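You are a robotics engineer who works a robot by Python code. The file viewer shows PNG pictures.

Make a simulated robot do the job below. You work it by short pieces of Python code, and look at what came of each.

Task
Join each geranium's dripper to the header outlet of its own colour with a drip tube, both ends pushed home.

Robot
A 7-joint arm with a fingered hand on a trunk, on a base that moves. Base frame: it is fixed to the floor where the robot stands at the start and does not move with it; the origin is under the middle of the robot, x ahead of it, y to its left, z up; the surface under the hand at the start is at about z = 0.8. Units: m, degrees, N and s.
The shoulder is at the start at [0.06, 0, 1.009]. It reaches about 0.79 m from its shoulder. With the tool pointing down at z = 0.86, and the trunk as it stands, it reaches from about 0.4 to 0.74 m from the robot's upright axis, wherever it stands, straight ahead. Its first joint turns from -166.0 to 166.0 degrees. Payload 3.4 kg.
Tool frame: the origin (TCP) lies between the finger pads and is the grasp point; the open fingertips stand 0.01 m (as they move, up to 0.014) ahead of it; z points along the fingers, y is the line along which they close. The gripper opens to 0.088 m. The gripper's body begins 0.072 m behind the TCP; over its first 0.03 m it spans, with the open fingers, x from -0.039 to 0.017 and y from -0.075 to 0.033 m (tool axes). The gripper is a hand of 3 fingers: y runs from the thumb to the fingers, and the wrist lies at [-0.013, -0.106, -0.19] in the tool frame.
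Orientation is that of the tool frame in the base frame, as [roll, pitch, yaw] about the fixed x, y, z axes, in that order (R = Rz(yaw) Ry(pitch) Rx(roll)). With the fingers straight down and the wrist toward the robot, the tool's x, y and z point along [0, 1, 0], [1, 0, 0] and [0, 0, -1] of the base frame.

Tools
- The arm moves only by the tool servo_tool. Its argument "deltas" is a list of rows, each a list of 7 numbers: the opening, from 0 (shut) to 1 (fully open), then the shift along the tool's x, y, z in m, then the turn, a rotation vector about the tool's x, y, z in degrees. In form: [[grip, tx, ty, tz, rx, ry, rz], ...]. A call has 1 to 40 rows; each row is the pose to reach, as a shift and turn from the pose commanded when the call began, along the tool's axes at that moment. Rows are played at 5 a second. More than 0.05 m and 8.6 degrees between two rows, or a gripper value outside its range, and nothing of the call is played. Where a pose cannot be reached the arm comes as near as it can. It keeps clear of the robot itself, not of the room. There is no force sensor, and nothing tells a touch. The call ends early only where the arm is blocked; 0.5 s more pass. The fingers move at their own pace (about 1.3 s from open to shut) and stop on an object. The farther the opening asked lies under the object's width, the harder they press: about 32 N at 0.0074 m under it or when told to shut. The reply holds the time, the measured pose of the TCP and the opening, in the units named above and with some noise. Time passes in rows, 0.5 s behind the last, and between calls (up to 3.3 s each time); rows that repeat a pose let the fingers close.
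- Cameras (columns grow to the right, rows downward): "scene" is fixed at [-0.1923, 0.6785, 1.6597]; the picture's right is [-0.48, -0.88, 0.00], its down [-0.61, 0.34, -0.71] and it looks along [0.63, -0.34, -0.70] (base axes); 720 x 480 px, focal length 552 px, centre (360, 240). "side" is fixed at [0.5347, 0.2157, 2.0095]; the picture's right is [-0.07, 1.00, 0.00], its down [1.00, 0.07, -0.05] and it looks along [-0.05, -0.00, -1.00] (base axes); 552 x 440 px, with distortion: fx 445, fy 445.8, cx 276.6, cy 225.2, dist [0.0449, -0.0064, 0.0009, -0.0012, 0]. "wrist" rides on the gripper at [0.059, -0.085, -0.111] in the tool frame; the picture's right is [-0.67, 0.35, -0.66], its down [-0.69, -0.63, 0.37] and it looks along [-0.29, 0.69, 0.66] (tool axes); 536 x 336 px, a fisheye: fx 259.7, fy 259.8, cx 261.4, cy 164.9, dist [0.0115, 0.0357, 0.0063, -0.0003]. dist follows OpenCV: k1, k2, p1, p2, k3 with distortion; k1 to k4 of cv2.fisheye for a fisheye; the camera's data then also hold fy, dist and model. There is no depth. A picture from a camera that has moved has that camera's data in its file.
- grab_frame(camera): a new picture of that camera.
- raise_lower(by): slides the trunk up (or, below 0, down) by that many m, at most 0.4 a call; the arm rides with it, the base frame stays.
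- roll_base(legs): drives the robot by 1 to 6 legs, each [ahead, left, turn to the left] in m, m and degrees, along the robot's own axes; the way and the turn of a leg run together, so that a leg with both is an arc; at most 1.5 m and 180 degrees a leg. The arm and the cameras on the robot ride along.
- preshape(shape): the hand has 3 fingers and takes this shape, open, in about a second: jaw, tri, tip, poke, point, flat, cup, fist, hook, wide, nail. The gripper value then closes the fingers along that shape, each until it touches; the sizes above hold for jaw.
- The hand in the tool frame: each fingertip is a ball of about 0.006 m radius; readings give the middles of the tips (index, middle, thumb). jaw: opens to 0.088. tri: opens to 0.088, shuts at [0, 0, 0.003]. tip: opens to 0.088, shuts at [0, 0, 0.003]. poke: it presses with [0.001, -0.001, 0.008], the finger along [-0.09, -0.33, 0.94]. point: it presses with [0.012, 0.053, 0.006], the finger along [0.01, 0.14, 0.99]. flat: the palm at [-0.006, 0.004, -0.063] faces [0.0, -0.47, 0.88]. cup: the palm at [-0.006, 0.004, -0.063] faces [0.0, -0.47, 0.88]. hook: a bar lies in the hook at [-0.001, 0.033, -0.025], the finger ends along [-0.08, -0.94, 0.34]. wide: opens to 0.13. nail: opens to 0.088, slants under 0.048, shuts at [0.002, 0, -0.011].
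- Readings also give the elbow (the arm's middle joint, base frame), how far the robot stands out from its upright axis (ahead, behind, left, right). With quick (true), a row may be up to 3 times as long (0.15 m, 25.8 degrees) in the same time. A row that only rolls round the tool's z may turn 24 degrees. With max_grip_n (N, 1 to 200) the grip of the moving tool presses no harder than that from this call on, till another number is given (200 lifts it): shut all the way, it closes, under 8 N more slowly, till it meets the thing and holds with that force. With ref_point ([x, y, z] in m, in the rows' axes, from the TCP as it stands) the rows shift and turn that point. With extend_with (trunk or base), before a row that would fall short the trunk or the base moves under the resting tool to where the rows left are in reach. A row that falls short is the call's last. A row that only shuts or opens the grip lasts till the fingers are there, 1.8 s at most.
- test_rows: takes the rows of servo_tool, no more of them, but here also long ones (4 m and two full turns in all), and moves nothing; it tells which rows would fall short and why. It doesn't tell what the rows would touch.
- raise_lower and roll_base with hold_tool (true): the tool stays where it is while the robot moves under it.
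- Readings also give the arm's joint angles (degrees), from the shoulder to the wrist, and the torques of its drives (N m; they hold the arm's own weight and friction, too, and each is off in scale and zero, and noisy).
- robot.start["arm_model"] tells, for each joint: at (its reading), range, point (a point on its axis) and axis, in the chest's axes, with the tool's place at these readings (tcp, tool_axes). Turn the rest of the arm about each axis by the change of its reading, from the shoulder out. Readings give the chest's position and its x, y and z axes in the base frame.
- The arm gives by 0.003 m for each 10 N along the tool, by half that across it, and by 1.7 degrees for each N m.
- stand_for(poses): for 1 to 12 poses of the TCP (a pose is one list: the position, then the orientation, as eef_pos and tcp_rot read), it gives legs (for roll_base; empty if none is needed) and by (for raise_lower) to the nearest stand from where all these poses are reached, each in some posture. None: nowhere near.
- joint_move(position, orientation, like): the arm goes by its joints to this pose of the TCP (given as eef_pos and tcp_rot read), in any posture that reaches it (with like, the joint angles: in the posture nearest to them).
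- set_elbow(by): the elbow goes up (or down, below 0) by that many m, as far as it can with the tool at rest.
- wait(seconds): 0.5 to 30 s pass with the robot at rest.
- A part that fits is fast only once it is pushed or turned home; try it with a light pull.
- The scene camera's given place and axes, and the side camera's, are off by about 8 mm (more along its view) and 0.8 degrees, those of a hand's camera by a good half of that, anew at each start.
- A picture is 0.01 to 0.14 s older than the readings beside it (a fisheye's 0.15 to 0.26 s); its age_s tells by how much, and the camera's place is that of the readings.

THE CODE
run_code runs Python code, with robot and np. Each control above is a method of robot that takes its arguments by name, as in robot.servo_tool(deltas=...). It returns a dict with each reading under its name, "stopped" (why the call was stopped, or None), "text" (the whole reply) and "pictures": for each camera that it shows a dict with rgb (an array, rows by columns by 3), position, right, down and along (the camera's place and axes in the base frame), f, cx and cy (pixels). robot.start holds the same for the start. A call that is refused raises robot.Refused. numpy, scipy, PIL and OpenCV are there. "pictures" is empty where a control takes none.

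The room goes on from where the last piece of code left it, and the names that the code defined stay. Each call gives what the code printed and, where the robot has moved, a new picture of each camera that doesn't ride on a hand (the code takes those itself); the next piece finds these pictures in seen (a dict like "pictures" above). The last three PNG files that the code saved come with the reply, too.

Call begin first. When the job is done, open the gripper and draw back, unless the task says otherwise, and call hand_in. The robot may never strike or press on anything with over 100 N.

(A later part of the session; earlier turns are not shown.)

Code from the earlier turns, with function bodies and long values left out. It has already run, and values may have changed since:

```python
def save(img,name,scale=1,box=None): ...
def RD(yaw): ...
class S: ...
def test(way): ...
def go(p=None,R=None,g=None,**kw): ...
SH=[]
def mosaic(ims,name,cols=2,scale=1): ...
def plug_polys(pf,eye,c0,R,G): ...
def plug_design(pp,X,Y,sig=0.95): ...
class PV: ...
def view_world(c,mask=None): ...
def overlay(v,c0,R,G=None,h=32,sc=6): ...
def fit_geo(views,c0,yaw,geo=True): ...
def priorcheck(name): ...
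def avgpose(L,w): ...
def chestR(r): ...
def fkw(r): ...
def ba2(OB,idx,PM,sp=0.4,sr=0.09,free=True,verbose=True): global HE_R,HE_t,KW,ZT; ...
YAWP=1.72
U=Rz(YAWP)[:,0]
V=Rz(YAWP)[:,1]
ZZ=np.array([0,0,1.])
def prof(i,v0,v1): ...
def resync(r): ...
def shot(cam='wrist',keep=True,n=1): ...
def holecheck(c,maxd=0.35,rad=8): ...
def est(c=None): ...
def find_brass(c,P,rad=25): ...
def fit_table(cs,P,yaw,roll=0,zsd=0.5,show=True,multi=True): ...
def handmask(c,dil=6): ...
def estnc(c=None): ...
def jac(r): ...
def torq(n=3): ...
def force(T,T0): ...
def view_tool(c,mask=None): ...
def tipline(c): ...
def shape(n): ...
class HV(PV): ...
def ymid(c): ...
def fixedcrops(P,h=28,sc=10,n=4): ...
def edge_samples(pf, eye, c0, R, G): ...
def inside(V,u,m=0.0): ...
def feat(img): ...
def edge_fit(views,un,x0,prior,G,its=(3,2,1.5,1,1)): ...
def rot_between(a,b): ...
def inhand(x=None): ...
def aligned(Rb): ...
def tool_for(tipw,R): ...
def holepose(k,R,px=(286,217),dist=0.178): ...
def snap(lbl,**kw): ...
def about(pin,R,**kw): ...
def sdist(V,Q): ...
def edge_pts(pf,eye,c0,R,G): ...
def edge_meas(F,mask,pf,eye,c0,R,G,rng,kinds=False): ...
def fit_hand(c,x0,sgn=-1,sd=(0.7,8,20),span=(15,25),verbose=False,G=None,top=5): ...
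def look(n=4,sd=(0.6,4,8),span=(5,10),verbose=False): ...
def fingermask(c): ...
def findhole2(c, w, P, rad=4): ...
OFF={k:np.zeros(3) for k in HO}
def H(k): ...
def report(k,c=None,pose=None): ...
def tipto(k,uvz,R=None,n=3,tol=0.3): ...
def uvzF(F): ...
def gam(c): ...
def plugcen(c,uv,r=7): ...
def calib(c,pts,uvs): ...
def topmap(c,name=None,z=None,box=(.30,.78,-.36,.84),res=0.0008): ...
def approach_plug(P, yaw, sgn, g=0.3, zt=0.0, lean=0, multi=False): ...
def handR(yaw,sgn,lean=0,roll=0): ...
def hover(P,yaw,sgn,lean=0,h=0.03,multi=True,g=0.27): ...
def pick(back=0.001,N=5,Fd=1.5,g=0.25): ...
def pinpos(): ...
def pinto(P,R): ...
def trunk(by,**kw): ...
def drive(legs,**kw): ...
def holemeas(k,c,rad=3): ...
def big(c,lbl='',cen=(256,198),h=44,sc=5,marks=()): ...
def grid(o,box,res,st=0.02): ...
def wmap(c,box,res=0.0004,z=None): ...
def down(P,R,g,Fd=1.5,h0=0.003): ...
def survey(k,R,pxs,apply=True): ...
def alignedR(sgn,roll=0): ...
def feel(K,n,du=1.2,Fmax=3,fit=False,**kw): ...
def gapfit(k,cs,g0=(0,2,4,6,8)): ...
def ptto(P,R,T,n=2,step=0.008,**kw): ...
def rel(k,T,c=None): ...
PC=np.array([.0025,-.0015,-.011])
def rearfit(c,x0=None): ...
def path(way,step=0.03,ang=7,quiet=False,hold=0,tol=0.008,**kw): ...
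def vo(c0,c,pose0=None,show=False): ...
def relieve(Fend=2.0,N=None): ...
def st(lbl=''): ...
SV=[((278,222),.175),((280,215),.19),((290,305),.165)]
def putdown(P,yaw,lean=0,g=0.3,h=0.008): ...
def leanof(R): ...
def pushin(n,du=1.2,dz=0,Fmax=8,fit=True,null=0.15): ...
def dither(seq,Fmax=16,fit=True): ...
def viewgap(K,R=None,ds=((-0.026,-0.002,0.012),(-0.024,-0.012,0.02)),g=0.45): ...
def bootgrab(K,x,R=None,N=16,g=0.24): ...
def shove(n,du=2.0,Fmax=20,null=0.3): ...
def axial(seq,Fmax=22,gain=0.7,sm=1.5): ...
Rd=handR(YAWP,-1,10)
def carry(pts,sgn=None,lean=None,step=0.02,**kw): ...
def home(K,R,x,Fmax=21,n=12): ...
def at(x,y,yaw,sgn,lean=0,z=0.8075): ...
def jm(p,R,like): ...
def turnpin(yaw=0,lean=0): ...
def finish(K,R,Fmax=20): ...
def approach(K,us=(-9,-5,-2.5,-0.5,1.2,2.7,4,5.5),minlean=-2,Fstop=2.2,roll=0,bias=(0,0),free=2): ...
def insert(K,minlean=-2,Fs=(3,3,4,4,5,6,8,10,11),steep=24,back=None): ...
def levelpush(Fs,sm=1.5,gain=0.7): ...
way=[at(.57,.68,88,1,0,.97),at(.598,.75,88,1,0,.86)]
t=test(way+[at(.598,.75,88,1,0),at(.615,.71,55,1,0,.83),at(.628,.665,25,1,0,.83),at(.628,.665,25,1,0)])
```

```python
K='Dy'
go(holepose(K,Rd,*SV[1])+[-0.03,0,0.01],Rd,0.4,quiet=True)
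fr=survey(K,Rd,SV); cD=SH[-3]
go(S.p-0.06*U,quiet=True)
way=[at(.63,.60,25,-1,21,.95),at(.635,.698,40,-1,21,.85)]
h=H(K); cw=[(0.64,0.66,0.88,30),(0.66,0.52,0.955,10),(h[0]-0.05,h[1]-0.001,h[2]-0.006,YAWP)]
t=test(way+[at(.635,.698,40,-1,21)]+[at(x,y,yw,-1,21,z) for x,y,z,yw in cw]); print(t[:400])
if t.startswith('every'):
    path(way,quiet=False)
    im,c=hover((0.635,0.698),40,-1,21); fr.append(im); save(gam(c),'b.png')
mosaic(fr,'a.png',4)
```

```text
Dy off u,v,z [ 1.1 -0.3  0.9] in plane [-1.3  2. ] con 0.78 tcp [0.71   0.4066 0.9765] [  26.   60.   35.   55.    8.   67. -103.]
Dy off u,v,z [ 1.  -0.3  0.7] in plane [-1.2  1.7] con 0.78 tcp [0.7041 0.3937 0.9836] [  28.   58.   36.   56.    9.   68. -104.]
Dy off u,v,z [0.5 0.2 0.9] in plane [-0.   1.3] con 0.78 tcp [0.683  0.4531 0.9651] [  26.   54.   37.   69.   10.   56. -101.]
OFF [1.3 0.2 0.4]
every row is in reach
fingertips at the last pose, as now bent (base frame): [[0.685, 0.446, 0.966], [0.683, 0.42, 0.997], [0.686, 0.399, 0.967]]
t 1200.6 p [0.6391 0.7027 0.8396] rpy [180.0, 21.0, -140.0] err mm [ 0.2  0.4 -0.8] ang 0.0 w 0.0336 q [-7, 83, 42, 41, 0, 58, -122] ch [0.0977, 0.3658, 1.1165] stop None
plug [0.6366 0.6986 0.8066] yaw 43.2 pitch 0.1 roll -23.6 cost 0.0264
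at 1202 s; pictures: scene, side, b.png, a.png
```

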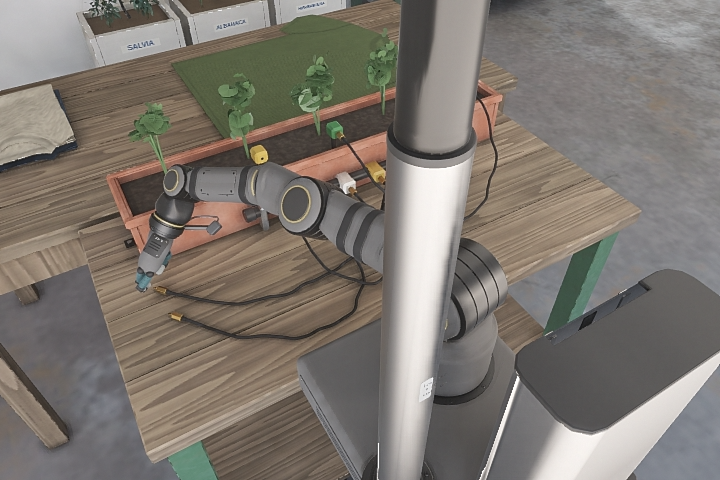

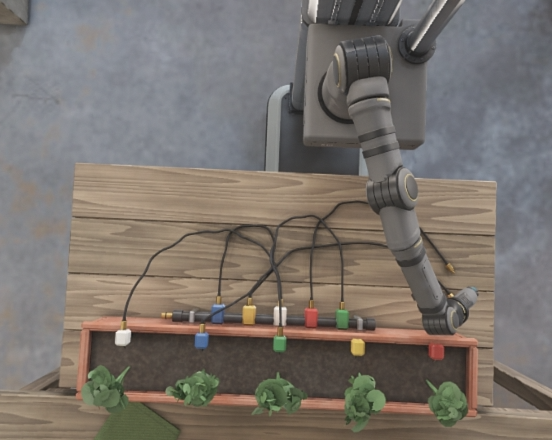

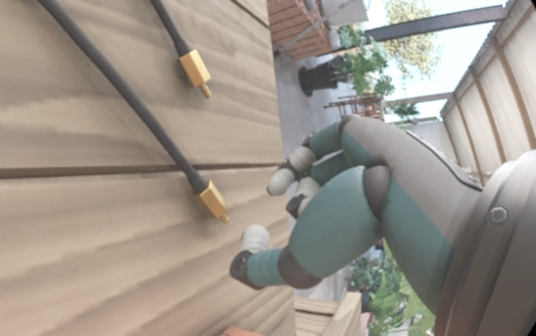

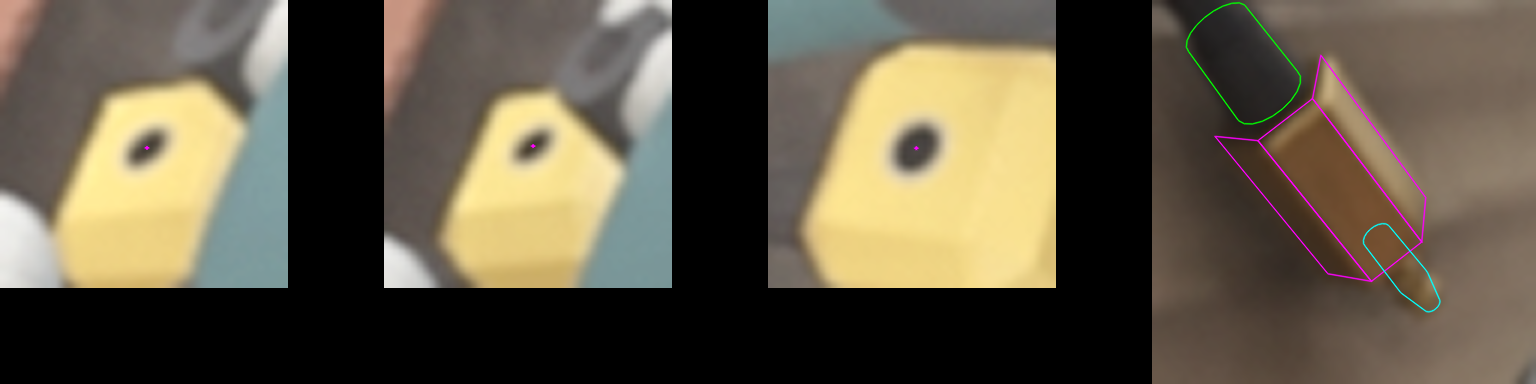

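```python
im0=pick(back=0.0045)
carry(cw,step=0.04,max_grip_n=9)
fr=insert(K,minlean=4,back=[(0.63,0.55,0.93,15),(0.62,0.66,0.83,30)]); print(S.last['joint angles'])
if fr: mosaic(fr,'a.png',5,0.85)
mosaic([im0,S.im1],'b.png',2,0.7)
```

```text
down: pinch height mm 5.9 F [0.7 0.8 2.5] xy err [-0.6 -0.2]
in hand [ -2.7  -1.7 -10.2  -0.1 -18.2  21.5] tip [-23.6  -1.7  -3.3] +- [0.3 0.3 0.3] px [283.9 239.9] score 17.5
width 0.0077
in hand [ -4.1  -1.4 -10.3   5.   -0.3  36. ] tip [-26.1  -3.3 -10.2] +- [0.1 0.8 1.3] px [294.2 242.4] score 19.5
tip-hole u,v,z mm [-24.9   0.4   2.3] axis yaw -5.4 up 20.4
in hand [ -4.5  -1.7 -12.7   0.1  22.5  44. ] tip [-24.8  -1.8 -21.2] +- [0.4 0.2 1.1] px [308.2 235.6] score 12.2
t 1218.7 lean 3.9 ff 0.7 F [0. 0. 0.] tip-hole u,v,z mm [-11.7   2.1  10.2] axis yaw 4.9 up 26.4
in hand [ -3.3  -1.8 -13.5   1.1  31.1  20.4] tip [-22.1  -2.2 -24.9] +- [0.1 0.4 1.2] px [310.3 232.1] score 13.7
t 1221.1 lean 4.1 ff 0.8 F [ 0.  0. -0.] tip-hole u,v,z mm [-7.5 -1.2  2.8] axis yaw -1.2 up 35.2
in hand [ -3.8  -1.8 -13.4   2.8  31.8  13.6] tip [-22.5  -2.7 -25. ] +- [0.4 0.2 0.2] px [310.7 233.2] score 15.4
t 1221.7 lean 4.0 ff 0.4 F [-0.2 -0.1 -0. ] tip-hole u,v,z mm [-2.2  0.5 -1.2] axis yaw -3.0 up 35.8
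in hand [ -3.9  -1.6 -12.9   4.2  33.8  18.7] tip [-22.1  -2.9 -25.1] +- [0.3 0.6 0.8] px [310.4 233. ] score 16.1
t 1222.2 lean 4.0 ff 0.3 F [ 0.3  0.1 -0.5] tip-hole u,v,z mm [-0.9 -0.7  0.3] axis yaw -4.5 up 37.7
in hand [ -3.9  -1.8 -13.5   6.8  37.   17.3] tip [-21.3  -3.9 -26.8] +- [0.7 0.6 1.4] px [311.5 233. ] score 16.8
t 1222.7 lean 4.0 ff 0.9 F [-0.2  0.  -0.4] tip-hole u,v,z mm [ 0.2 -0.6  0.3] axis yaw -7.2 up 41.0
in hand [ -4.2  -1.6 -13.    8.5  37.9  25. ] tip [-21.3  -4.2 -26.5] +- [0.2 0.2 0.3] px [311.  233.5] score 16.8
t 1223.2 lean 4.1 ff 0.5 F [ 0.3  0.2 -0.6] tip-hole u,v,z mm [ 2.6 -0.2 -0.7] axis yaw -9.0 up 41.9
in hand [ -3.7  -1.6 -14.    8.2  40.9  31.9] tip [-20.2  -4.  -28.4] +- [1.4 0.2 2.4] px [312.7 231.3] score 17.1
t 1223.8 lean 4.0 ff 1.0 F [ 0.4  0.  -0.4] tip-hole u,v,z mm [ 1.8 -0.3  1.1] axis yaw -8.7 up 44.9
in hand [ -3.8  -2.  -13.6  11.3  42.1  20.3] tip [-19.8  -5.2 -28.4] +- [0.2 0.3 0.4] px [311.6 232.7] score 20.8
t 1224.5 lean 4.1 ff 0.5 F [-0.8  0.5 -1.3] tip-hole u,v,z mm [ 4.6 -1.6 -0.7] axis yaw -12.2 up 46.0
tip-hole u,v,z mm [ 4.6 -1.6 -0.7] axis yaw -12.2 up 46.0
in hand [ -2.4  -1.9 -14.5   5.8  42.7  10.3] tip [-18.4  -3.5 -29.5] +- [1.1 0.7 1.7] px [312.5 228.2] score 17.7
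F [-2.8  0.6 -3.3] centre [-11.4   2.2 -15.2] tip-hole u,v,z mm [3.6 0.6 0.9] axis yaw -6.1 up 46.7
in hand [ -1.7  -1.7 -16.    2.8  43.6  43.4] tip [-17.6  -2.5 -31.2] +- [0.7 0.1 0.8] px [314.5 225. ] score 17.1
F [-3.9  1.  -5.6] centre [-12.8   0.7 -12.8] tip-hole u,v,z mm [ 2.1 -0.   3.4] axis yaw -2.9 up 47.6
in hand [ -1.4  -1.7 -16.1   1.8  43.   38.8] tip [-17.4  -2.2 -31.1] +- [0. 0. 0.] px [314.4 224.4] score 18.4
F [-5.2  0.9 -7.4] centre [-12.6   0.5 -12.4] tip-hole u,v,z mm [2.4 0.1 3.7] axis yaw -1.9 up 47.1
in hand [ -0.3  -1.6 -14.9  -0.1  39.   37.4] tip [-17.4  -1.6 -28.8] +- [0. 0. 0.] px [311.2 224.5] score 25.2
F [-7.9  1.2 -8.4] centre [-13.1   0.2 -12.6] tip-hole u,v,z mm [3.  0.3 2.4] axis yaw 0.4 up 43.0
in hand [ -0.4  -1.3 -13.9  -0.   35.7  36.9] tip [-18.3  -1.3 -26.8] +- [0.2 0.1 0.2] px [309.3 225.8] score 20.9
F [-6.3  1.2 -8. ] centre [-14.7   0.7 -12.1] tip-hole u,v,z mm [2.2 0.8 2. ] axis yaw 0.2 up 39.6
in hand [ -0.   -1.4 -13.7  -0.7  31.8  32.7] tip [-18.7  -1.1 -25.3] +- [0.2 0.3 0.7] px [307.7 226.7] score 21.1
F [-7.2  1.7 -7. ] centre [-15.9  -0.7 -11. ] tip-hole u,v,z mm [ 2.  -0.4  1.8] axis yaw 0.9 up 35.7
in hand [ -0.   -1.4 -13.6  -0.6  33.5 -21.4] tip [-18.4  -1.2 -25.8] +- [0.1 0.1 0.4] px [308.  226.2] score 21.4
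F [-8.3  1.5 -7.9] centre [-15.2  -0.4 -10. ] tip-hole u,v,z mm [ 2.3 -0.2  3.4] axis yaw 0.8 up 37.4
in hand [  0.7  -1.2 -12.4  -0.2  31.   33.8] tip [-18.2  -1.2 -23.8] +- [0.2 0.1 0.2] px [304.9 226.8] score 23.1
F [-9.   1.4 -7.9] centre [-15.2  -0.   -9.8] tip-hole u,v,z mm [2.8 0.1 2.8] axis yaw 0.3 up 34.9
in hand [  3.2  -1.6 -11.    1.8  19.8  31.7] tip [-17.4  -2.2 -18.4] +- [0.5 0.1 0.9] px [296.2 229.6] score 19.2
F [-7.3  1.1 -5.5] centre [-17.2  -0.1  -6.7] tip-hole u,v,z mm [ 3.  -0.8  2.2] axis yaw -1.8 up 23.8
[15.5, 74.1, 34.2, 29.0, 4.5, 79.8, -97.1]
at 1231 s; pictures: scene, side, a.png, b.png
```

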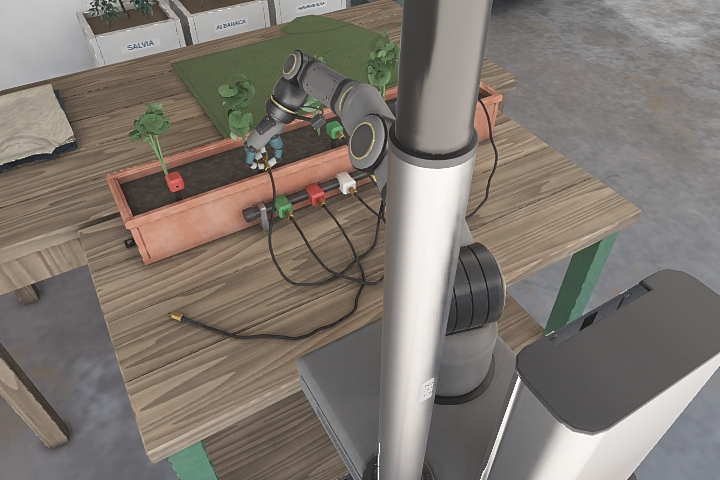

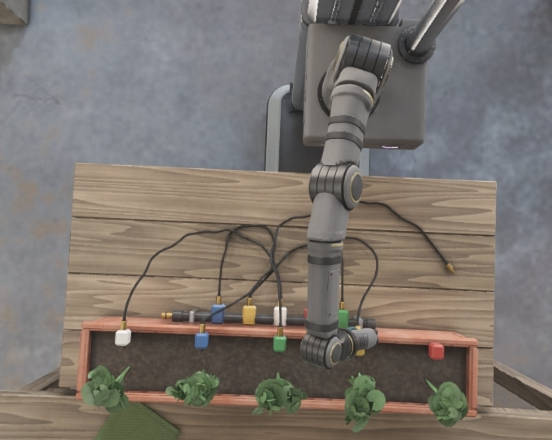

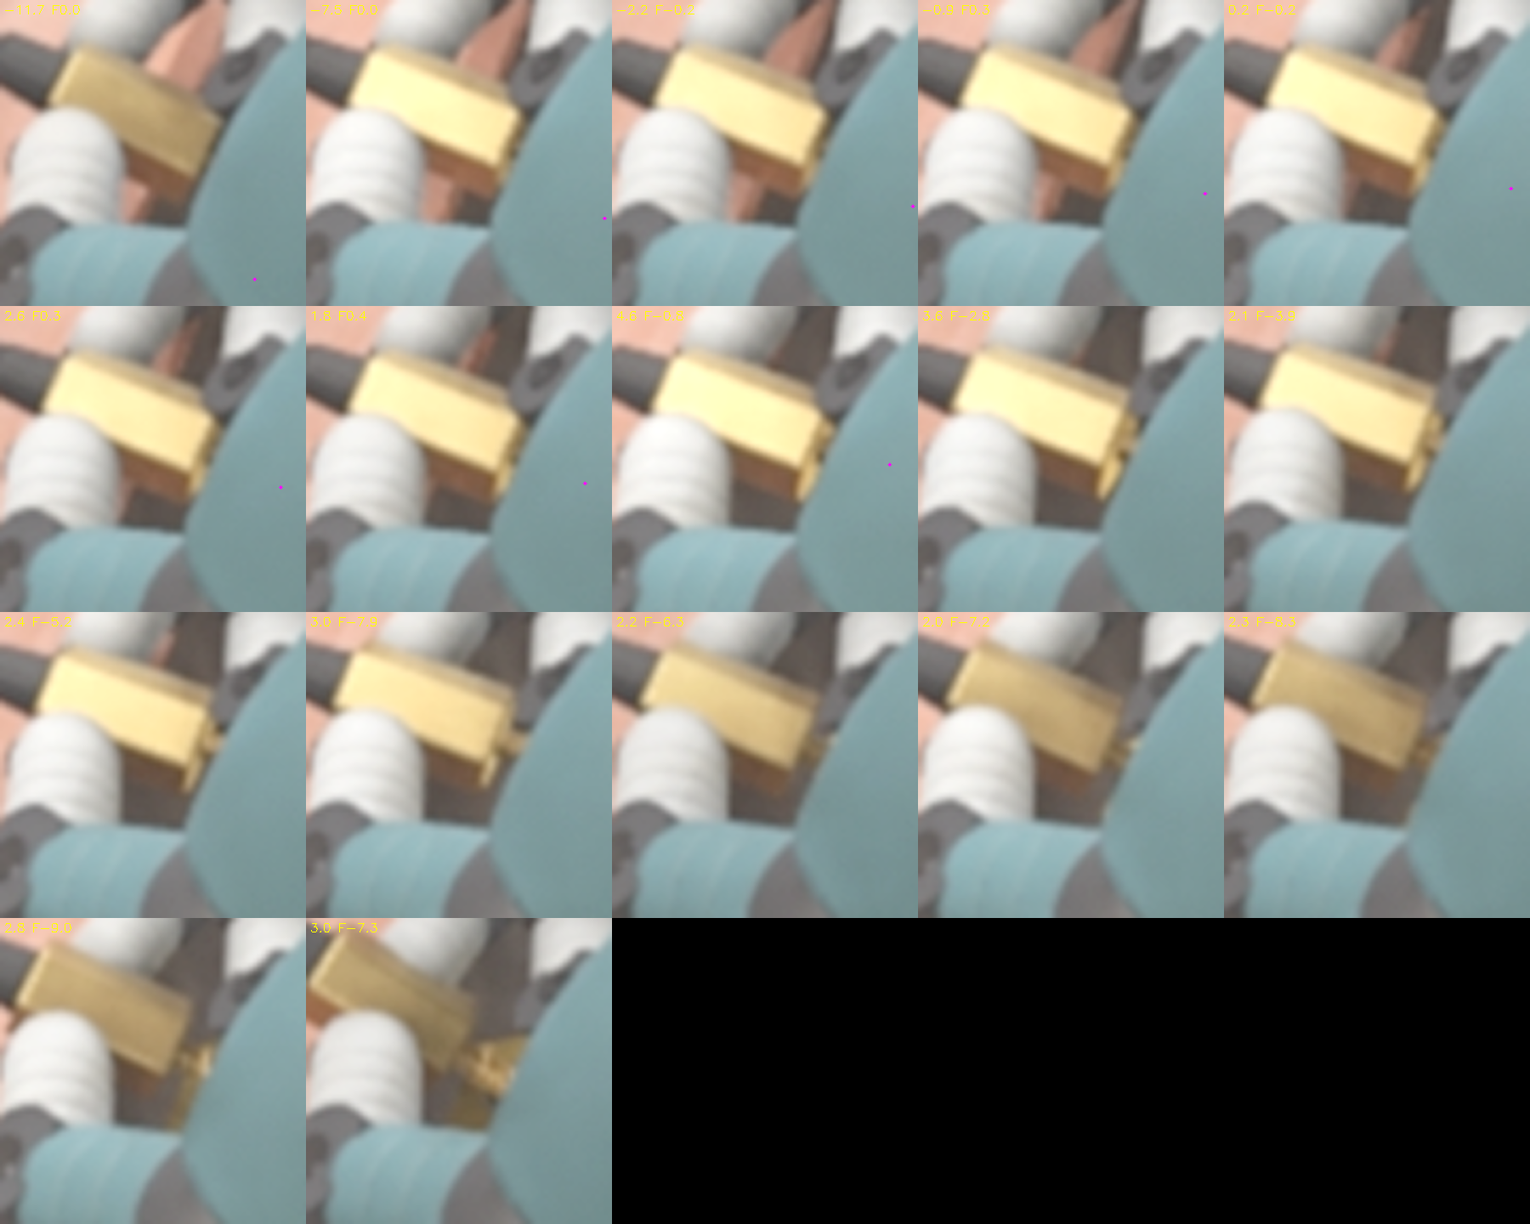

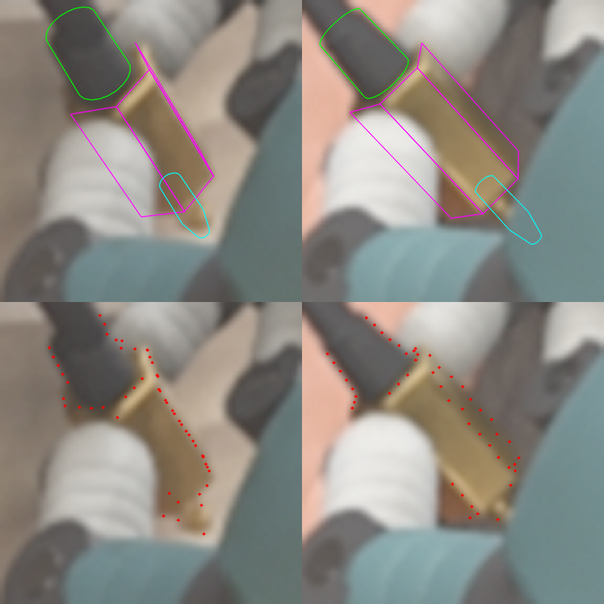

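```python
fr=levelpush([5,5,4,4,4,5,6,8]); mosaic(fr,'a.png',5,0.85); print(S.last['joint angles'])
```

```text
in hand [  3.2  -1.5 -10.8   1.9  17.  -24.8] tip [-17.8  -2.2 -17.3] +- [0.1 0.  0. ] px [295.1 230.4] score 20.8
F [-9.1  0.8 -5.6] centre [-16.9   0.2  -6.4] tip-hole u,v,z mm [ 3.7 -0.5  1.5] axis yaw -1.8 up 20.9
in hand [  3.6  -1.4 -10.5   1.4  16.   35.2] tip [-17.5  -1.9 -16.6] +- [0.1 0.1 0.2] px [293.9 230. ] score 20.7
F [-7.5  1.1 -5.3] centre [-18.5  -0.7  -5.3] tip-hole u,v,z mm [ 2.2 -1.2  2.1] axis yaw -1.4 up 19.9
in hand [  3.2  -1.5 -10.7   0.6   9.3  32.9] tip [-18.5  -1.7 -14.2] +- [0.1 0.2 0.3] px [292.1 231.5] score 19.2
F [-3.9  0.1 -3.4] centre [-17.8  -0.2  -3.1] tip-hole u,v,z mm [ 3.7 -0.4  1.9] axis yaw -0.7 up 13.2
in hand [  2.   -1.6 -11.    1.3  -6.5  14.3] tip [-19.9  -2.1  -8.5] +- [0.2 0.2 0.3] px [286.1 235.3] score 22.2
F [-1.8 -0.7 -3.8] centre [-17.3   0.4  -1. ] tip-hole u,v,z mm [ 4.7 -0.2 -2. ] axis yaw -1.3 up -2.6
in hand [  2.6  -1.6 -11.2   0.4  -9.4  15.2] tip [-19.1  -1.8  -7.6] +- [0. 0. 0.] px [284.3 234.4] score 21.5
F [-1.7  0.4 -4.6] centre [-18.1  -0.2  -0.4] tip-hole u,v,z mm [ 3.8 -0.3 -2.5] axis yaw -0.4 up -5.4
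in hand [  2.6  -1.6 -11.3  -0.6  -9.6  15.4] tip [-19.1  -1.4  -7.6] +- [0. 0. 0.] px [284.5 233.9] score 22.9
F [-4.7 -0.  -4.3] centre [-17.8   0.3  -0.2] tip-hole u,v,z mm [ 4.1  0.5 -2.3] axis yaw 0.6 up -5.7
in hand [  2.6  -1.6 -11.2   0.2  -9.8  15.8] tip [-19.1  -1.6  -7.4] +- [0. 0. 0.] px [284.  234.2] score 23.1
F [-4.7  0.2 -4.8] centre [-17.7   0.2  -0.2] tip-hole u,v,z mm [ 4.2  0.2 -2.4] axis yaw -0.2 up -5.8
in hand [  2.6  -1.6 -11.5   0.3  -9.6  15.6] tip [-19.1  -1.7  -7.8] +- [0.2 0.2 0.4] px [284.5 234.2] score 22.2
F [-6.8  0.8 -4.5] centre [-17.1   0.3   0.3] tip-hole u,v,z mm [ 4.8  0.2 -1.9] axis yaw -0.2 up -5.7
[15.1, 74.1, 34.2, 27.6, 4.6, 81.0, -96.6]
at 1235 s; pictures: scene, side, a.png
```

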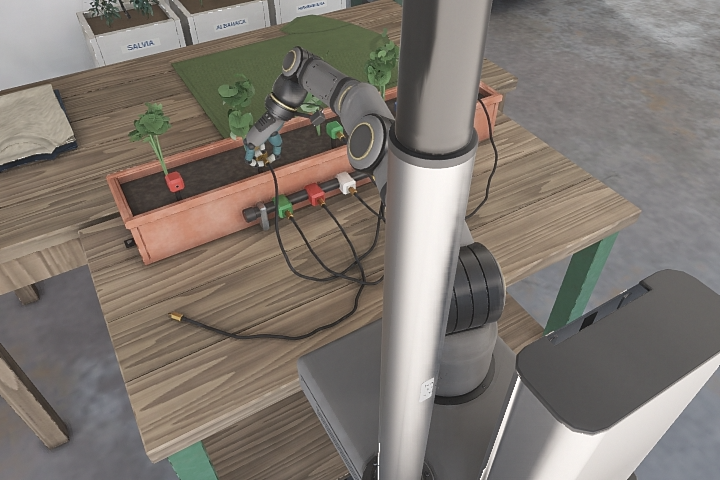

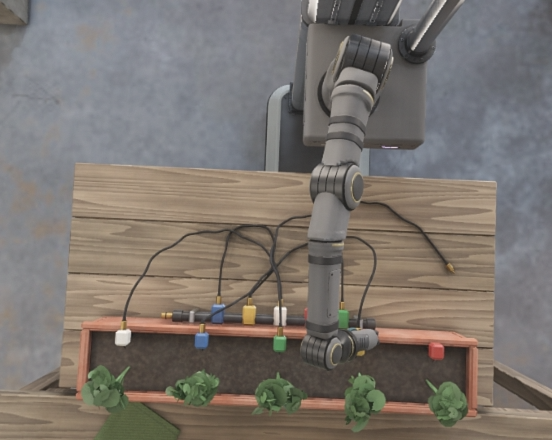

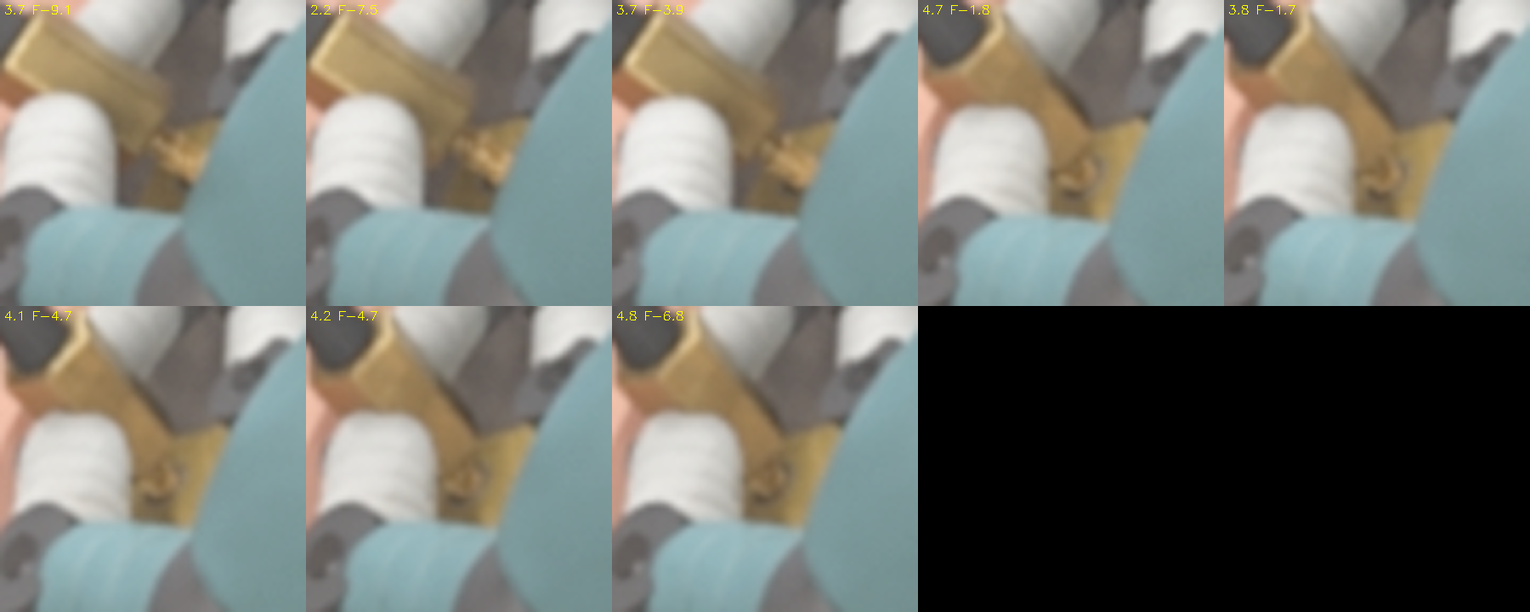

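```python
turnpin(0,3)
fr=dither([(0.3,0,-1.2),(0.6,0,-0.6),(1,0,-0.3),(1,0,0),(1,0,0),(1,0,0),(1,0,0)],Fmax=10.5); mosaic(fr,'a.png',5,0.85); print(S.last['joint angles'],rel(K,inhand()[0]))
```

```text
in hand [  2.8  -1.6 -11.7   2.3 -10.3  16.4] tip [-18.9  -2.4  -7.8] +- [0.4 0.4 0.4] px [283.9 235. ] score 23.5
F [-4.5  0.9 -3.4] tip-hole u,v,z mm [ 5.2 -0.3 -1.8] axis yaw -2.1 up -3.5
in hand [  2.9  -1.6 -11.7   2.2  -9.6  16.3] tip [-18.8  -2.4  -8. ] +- [0.4 0.4 0.4] px [284.1 234.9] score 22.9
F [-4.8  0.7 -3.4] tip-hole u,v,z mm [ 5.1 -0.6 -1.9] axis yaw -2.1 up -2.8
in hand [  2.9  -1.7 -11.7   2.7  -9.3  16.8] tip [-18.8  -2.7  -8.2] +- [0.4 0.5 0.4] px [284.1 235.1] score 23.5
F [-6.2  1.1 -3. ] tip-hole u,v,z mm [ 6.5 -0.6 -0.7] axis yaw -2.5 up -2.5
in hand [  3.1  -1.7 -11.5   3.3  -7.   16.5] tip [-18.7  -2.9  -8.9] +- [0. 0. 0.] px [284.7 235.1] score 22.4
F [-6.6  0.4 -3.2] tip-hole u,v,z mm [ 7.5 -0.3  0.2] axis yaw -3.1 up -0.1
in hand [  3.2  -1.5 -11.3   3.8  -6.7  16.1] tip [-18.6  -3.   -8.7] +- [0. 0. 0.] px [284.4 235.2] score 24.1
F [-9.3  1.3 -3.2] tip-hole u,v,z mm [ 8.4 -1.3 -0.7] axis yaw -3.6 up 0.1
in hand [  3.8  -1.5 -11.5   2.7  -7.9  16.6] tip [-18.   -2.5  -8.4] +- [0. 0. 0.] px [283.6 234.1] score 24.2
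F [-9.5  1.2 -3.3] tip-hole u,v,z mm [ 7.7 -0.8 -1.6] axis yaw -2.5 up -1.1
in hand [  3.7  -1.6 -11.5   3.9  -7.   17.8] tip [-18.   -3.1  -8.8] +- [0. 0. 0.] px [283.9 234.8] score 25.4
F [-11.    1.2  -3.8] tip-hole u,v,z mm [ 8.  -1.2 -0.6] axis yaw -3.7 up -0.3
[16.9, 71.8, 34.7, 33.1, 4.9, 76.2, -98.7] [-13.9   0.2  -0.4]
at 1239 s; pictures: scene, side, a.png
```

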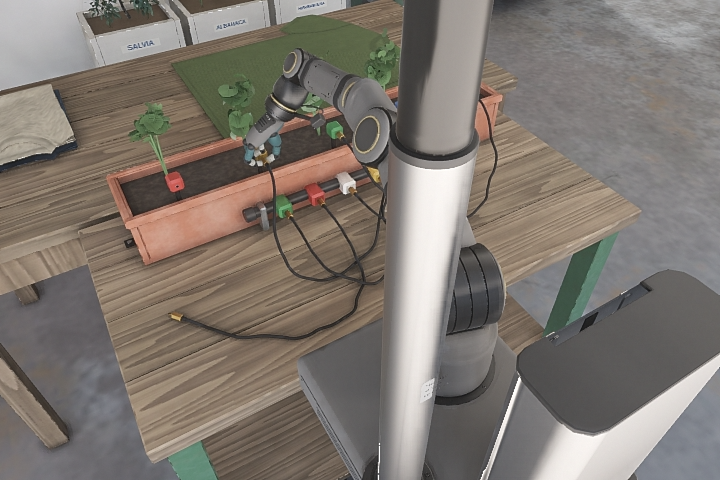

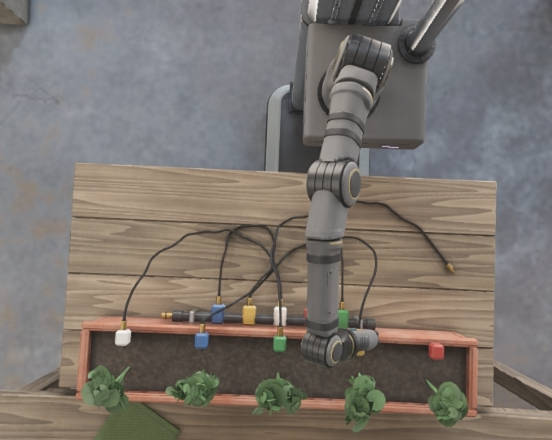

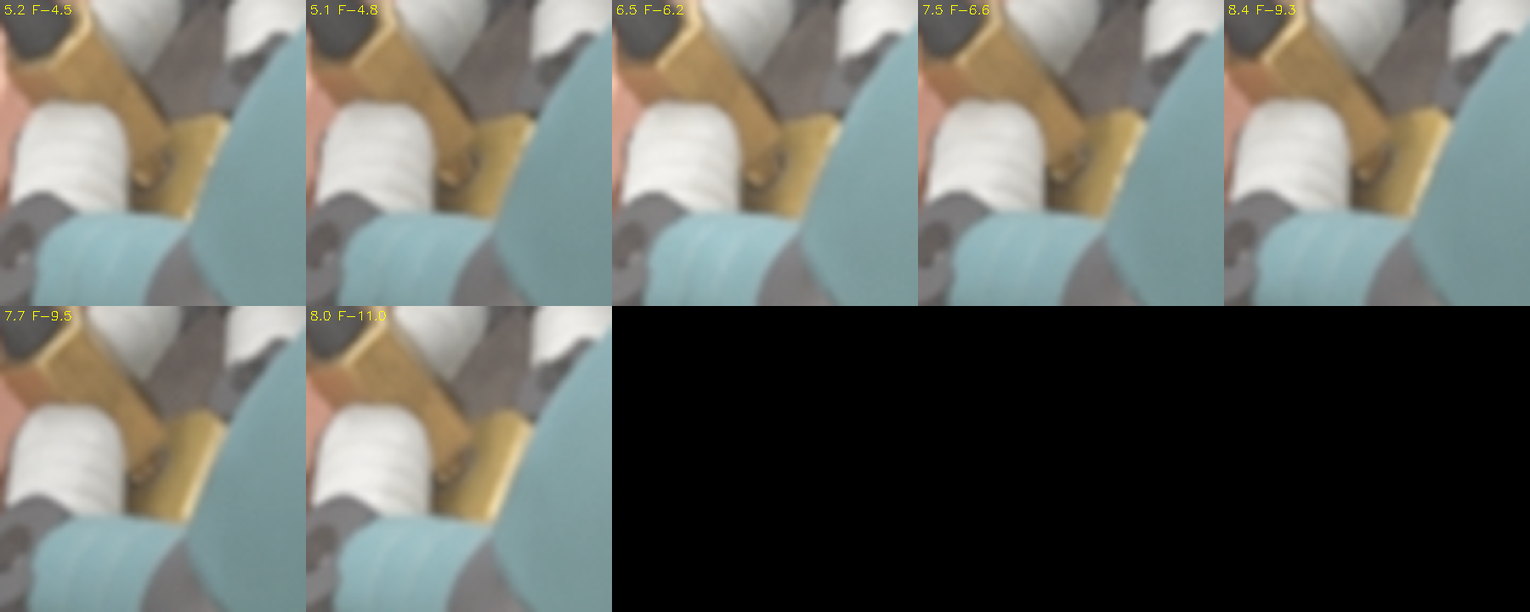

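```python
ov,fr=finish(K,Rd); mosaic(ov,'b.png',4,0.9)
if fr: mosaic(fr,'a.png',6,0.6)
```

```text
relieve [-3.3  0.7 -2.7] [-12.5   0.4  -0.2]
  relieve [-3.4  1.  -2.5] [-12.6   0.2  -0.7]
  relieve [-1.3  0.9 -2.4] [-13.4   0.5  -0.8]
Dy gap mm 5.8 +- 0.4 [-0.8 -0.8 -2.9  0.1 16. ] score 47.6
boot width 0.0019 F [-0.9  0.4  0.1] PC [-31.5   2.5   0.6]
F [-3.8  1.7  0.4] PC [-32.4   2.7  -1. ] w 0.0009
F [-5.8  2.  -0.9] PC [-32.3  -0.2  -0.7] w 0.0003
F [-8.4  1.  -1.6] PC [-31.1  -0.4  -0.1] w 0.0002
F [-9.4  1.  -2.1] PC [-30.2  -0.1  -0.4] w 0.0002
F [-10.9   1.8  -2. ] PC [-29.3  -0.2   0.2] w 0.0002
F [-14.1   2.2  -2.5] PC [-28.2   0.4   0. ] w 0.0002
F [-12.3   2.9  -2.6] PC [-26.7   0.1   0.7] w 0.0002
F [-12.4   2.6  -2.1] PC [-24.8  -0.7   0.2] w 0.0002
F [-17.6   2.   -2.3] PC [-23.7   0.3   1.6] w 0.0003
F [-25.5   2.2  -0.9] PC [-23.1   1.1  -0.4] w 0.0008
  relieve [-5.5  2.7 -0.5] [-23.8   0.8   0.4]
  relieve [-3.1  0.9  0.5] [-24.    0.3   0.6]
  relieve [ 0.6  1.3 -1.4] [-24.   -0.4  -0.8]
Dy gap mm 3.8 +- 0.5 [ 0.4  0.3  2.6 -0.7 16.7] score 31.7
at 1263 s; pictures: scene, side, b.png, a.png
```

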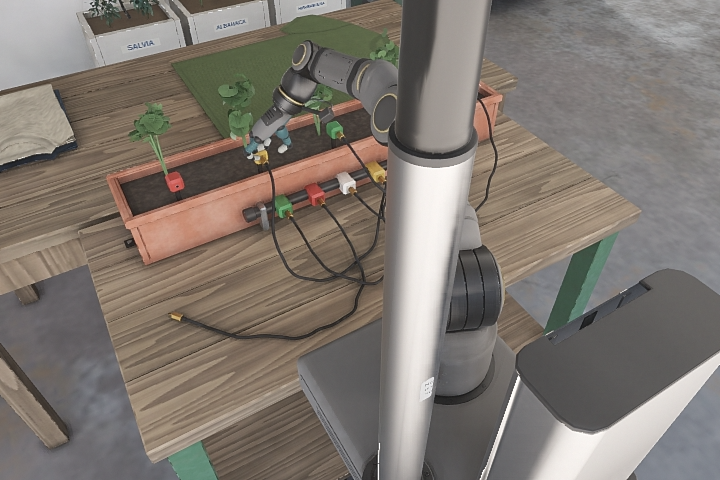

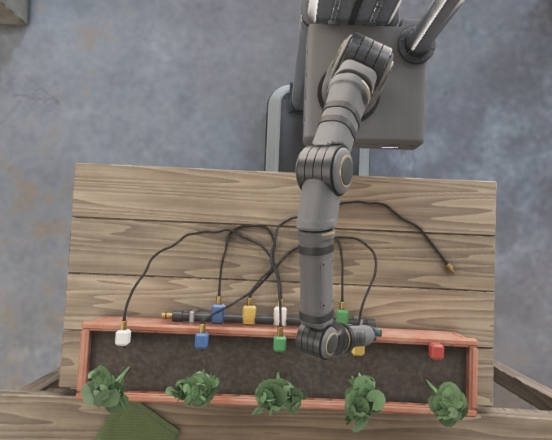

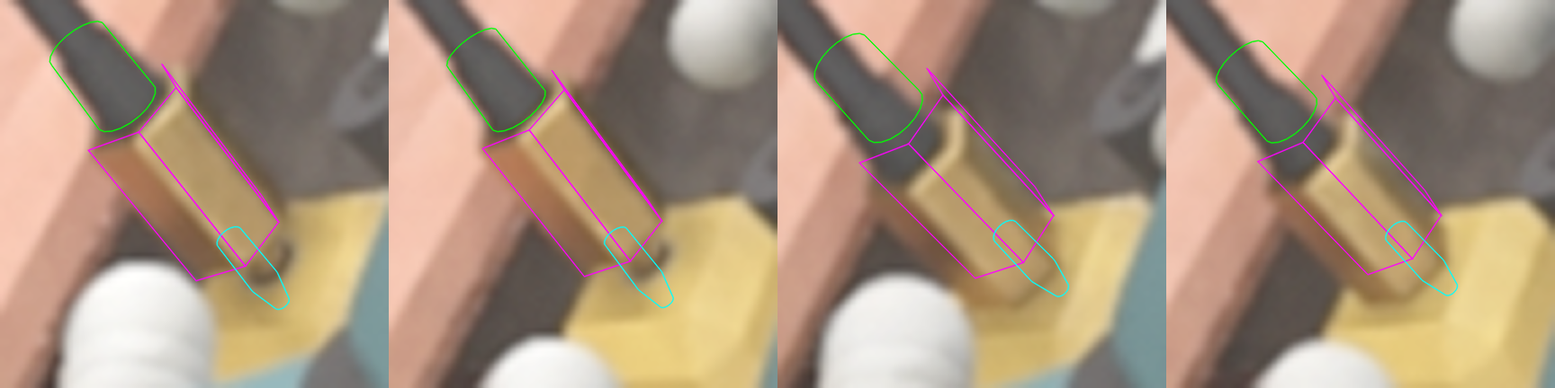

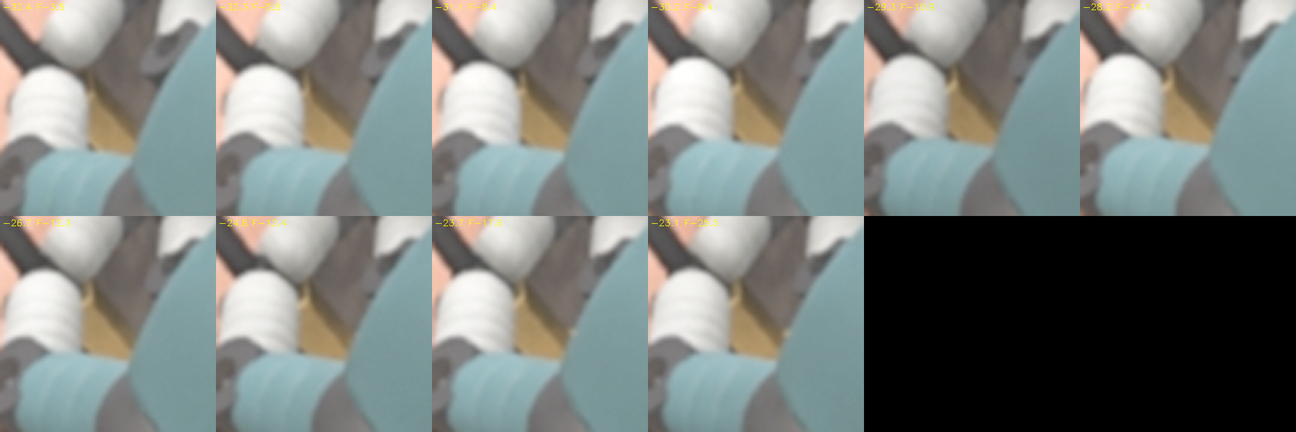

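```python
cs=[]
for d in [(-0.022,-0.002,0.012),(-0.026,-0.006,0.016)]:
    go(H(K)+d[0]*U+d[1]*V+d[2]*ZZ-Rd@PC,Rd,0.55,step=0.008,hold=4,quiet=True); cs.append(shot(n=4))
x,ov=gapfit(K,cs,g0=(-1.5,-0.5,0.5,1.5))
mosaic(ov+[big(c,cen=(276,218),h=36,sc=6) for c in cs],'b.png',4,0.9)
```

```text
Dy gap mm -1.2 +- 0.4 [ -0.9  -0.7  -0.9  -3.8 -20.2] score 31.3
at 1265 s; pictures: scene, side, b.png
```

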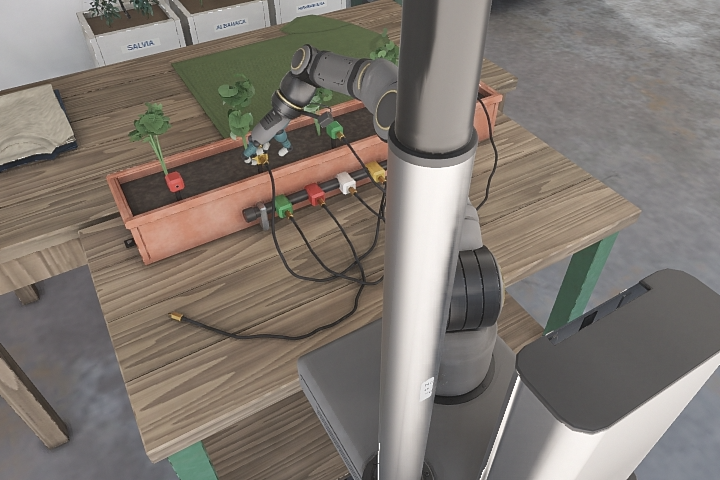

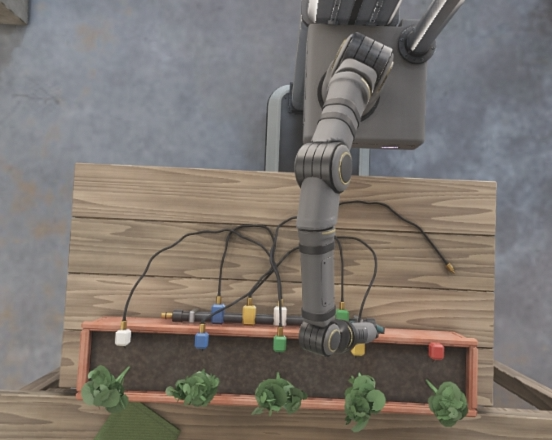

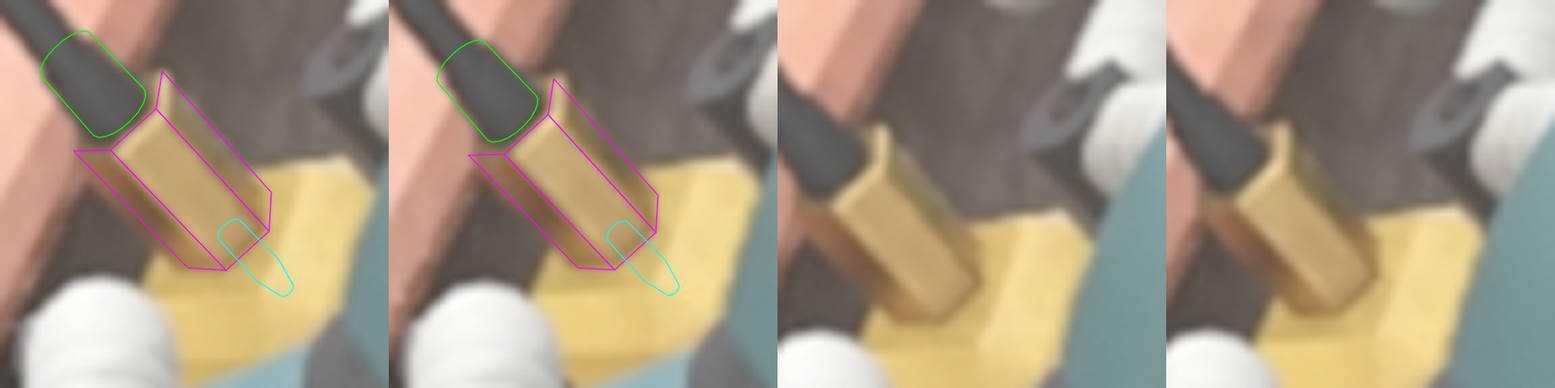

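```python
go(S.p-0.05*U+0.06*ZZ,quiet=True); go([0.55,0.42,1.08],handR(YAWP,-1,12),quiet=True)
r=drive([[-0.004,0.115,0]])
jm([0.56,0.58,1.06],handR(YAWP,-1,12),[-15,35,-24,95,-115,-65,50])
K='Dr'; OFF[K]=np.array([0.0015,0,0])
go(holepose(K,Rd,*SV[1])+[-0.03,0,0.01],Rd,0.4,quiet=True)
fr=survey(K,Rd,SV); cD=SH[-3]
go(S.p-0.06*U,quiet=True)
way=[at(.58,.67,30,-1,22,.93),at(.557,.688,42,-1,22,.85)]
h=H(K); cw=[(0.59,0.665,0.88,30),(0.655,0.615,0.95,8),(h[0]-0.05,h[1]-0.001,h[2]-0.006,YAWP)]
t=test(way+[at(.557,.688,42,-1,22)]+[at(x,y,yw,-1,22,z) for x,y,z,yw in cw]+[at(h[0]-.018,h[1],YAWP,-1,4,h[2])]); print(t[:400])
if t.startswith('every'):
    path(way,quiet=False)
    im,c=hover((0.557,0.688),42,-1,22); fr.append(im); save(gam(c),'b.png')
mosaic(fr,'a.png',4)
```

```text
base [0.0894, 0.4821, 2.1] chest [0.0879 0.4818 1.1182] [-0.04 -0.02  1.88] shelf gap 0.0224 tcp [0.5412 0.5359 1.0766] [-179.89   11.91 -178.41]
t 1274.2 p [0.5597 0.5798 1.0622] rpy [-179.8, 11.8, -178.3] err mm [ 0.7 -0.5 -0.6] ang 0.16 w 0.048 q [-26, 16, -34, 103, -128, -67, 57] ch [0.088, 0.4816, 1.1181] stop None
Dr off u,v,z [ 1.1 -0.4  0.7] in plane [-1.4  1.7] con 0.73 tcp [0.7046 0.5865 0.9765] [ -11.   58.  -28.   55. -116.  -76.   63.]
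Dr off u,v,z [ 1.1 -0.4  0.7] in plane [-1.6  1.8] con 0.72 tcp [0.6987 0.5736 0.9836] [ -11.   56.  -28.   57. -116.  -76.   61.]
Dr off u,v,z [ 0.7 -0.5  0.6] in plane [-0.8  1.1] con 0.75 tcp [0.6776 0.633  0.9651] [ -19.   52.  -28.   68. -115.  -68.   61.]
OFF [ 1.  -0.4  0.6]
every row is in reach
fingertips at the last pose, as now bent (base frame): [[0.713, 0.627, 0.972], [0.72, 0.6, 1.002], [0.714, 0.579, 0.973]]
t 1284.4 p [0.5621 0.6948 0.8397] rpy [-179.8, 22.0, -137.9] err mm [ 1.2  2.2 -0.9] ang 0.19 w 0.0363 q [-22, 55, -16, 88, -114, -64, 9] ch [0.0894, 0.4819, 1.1177] stop None
plug [0.5561 0.6894 0.8066] yaw 42.3 pitch 0.2 roll -2.2 cost 0.0313
at 1285 s; pictures: scene, side, b.png, a.png
```

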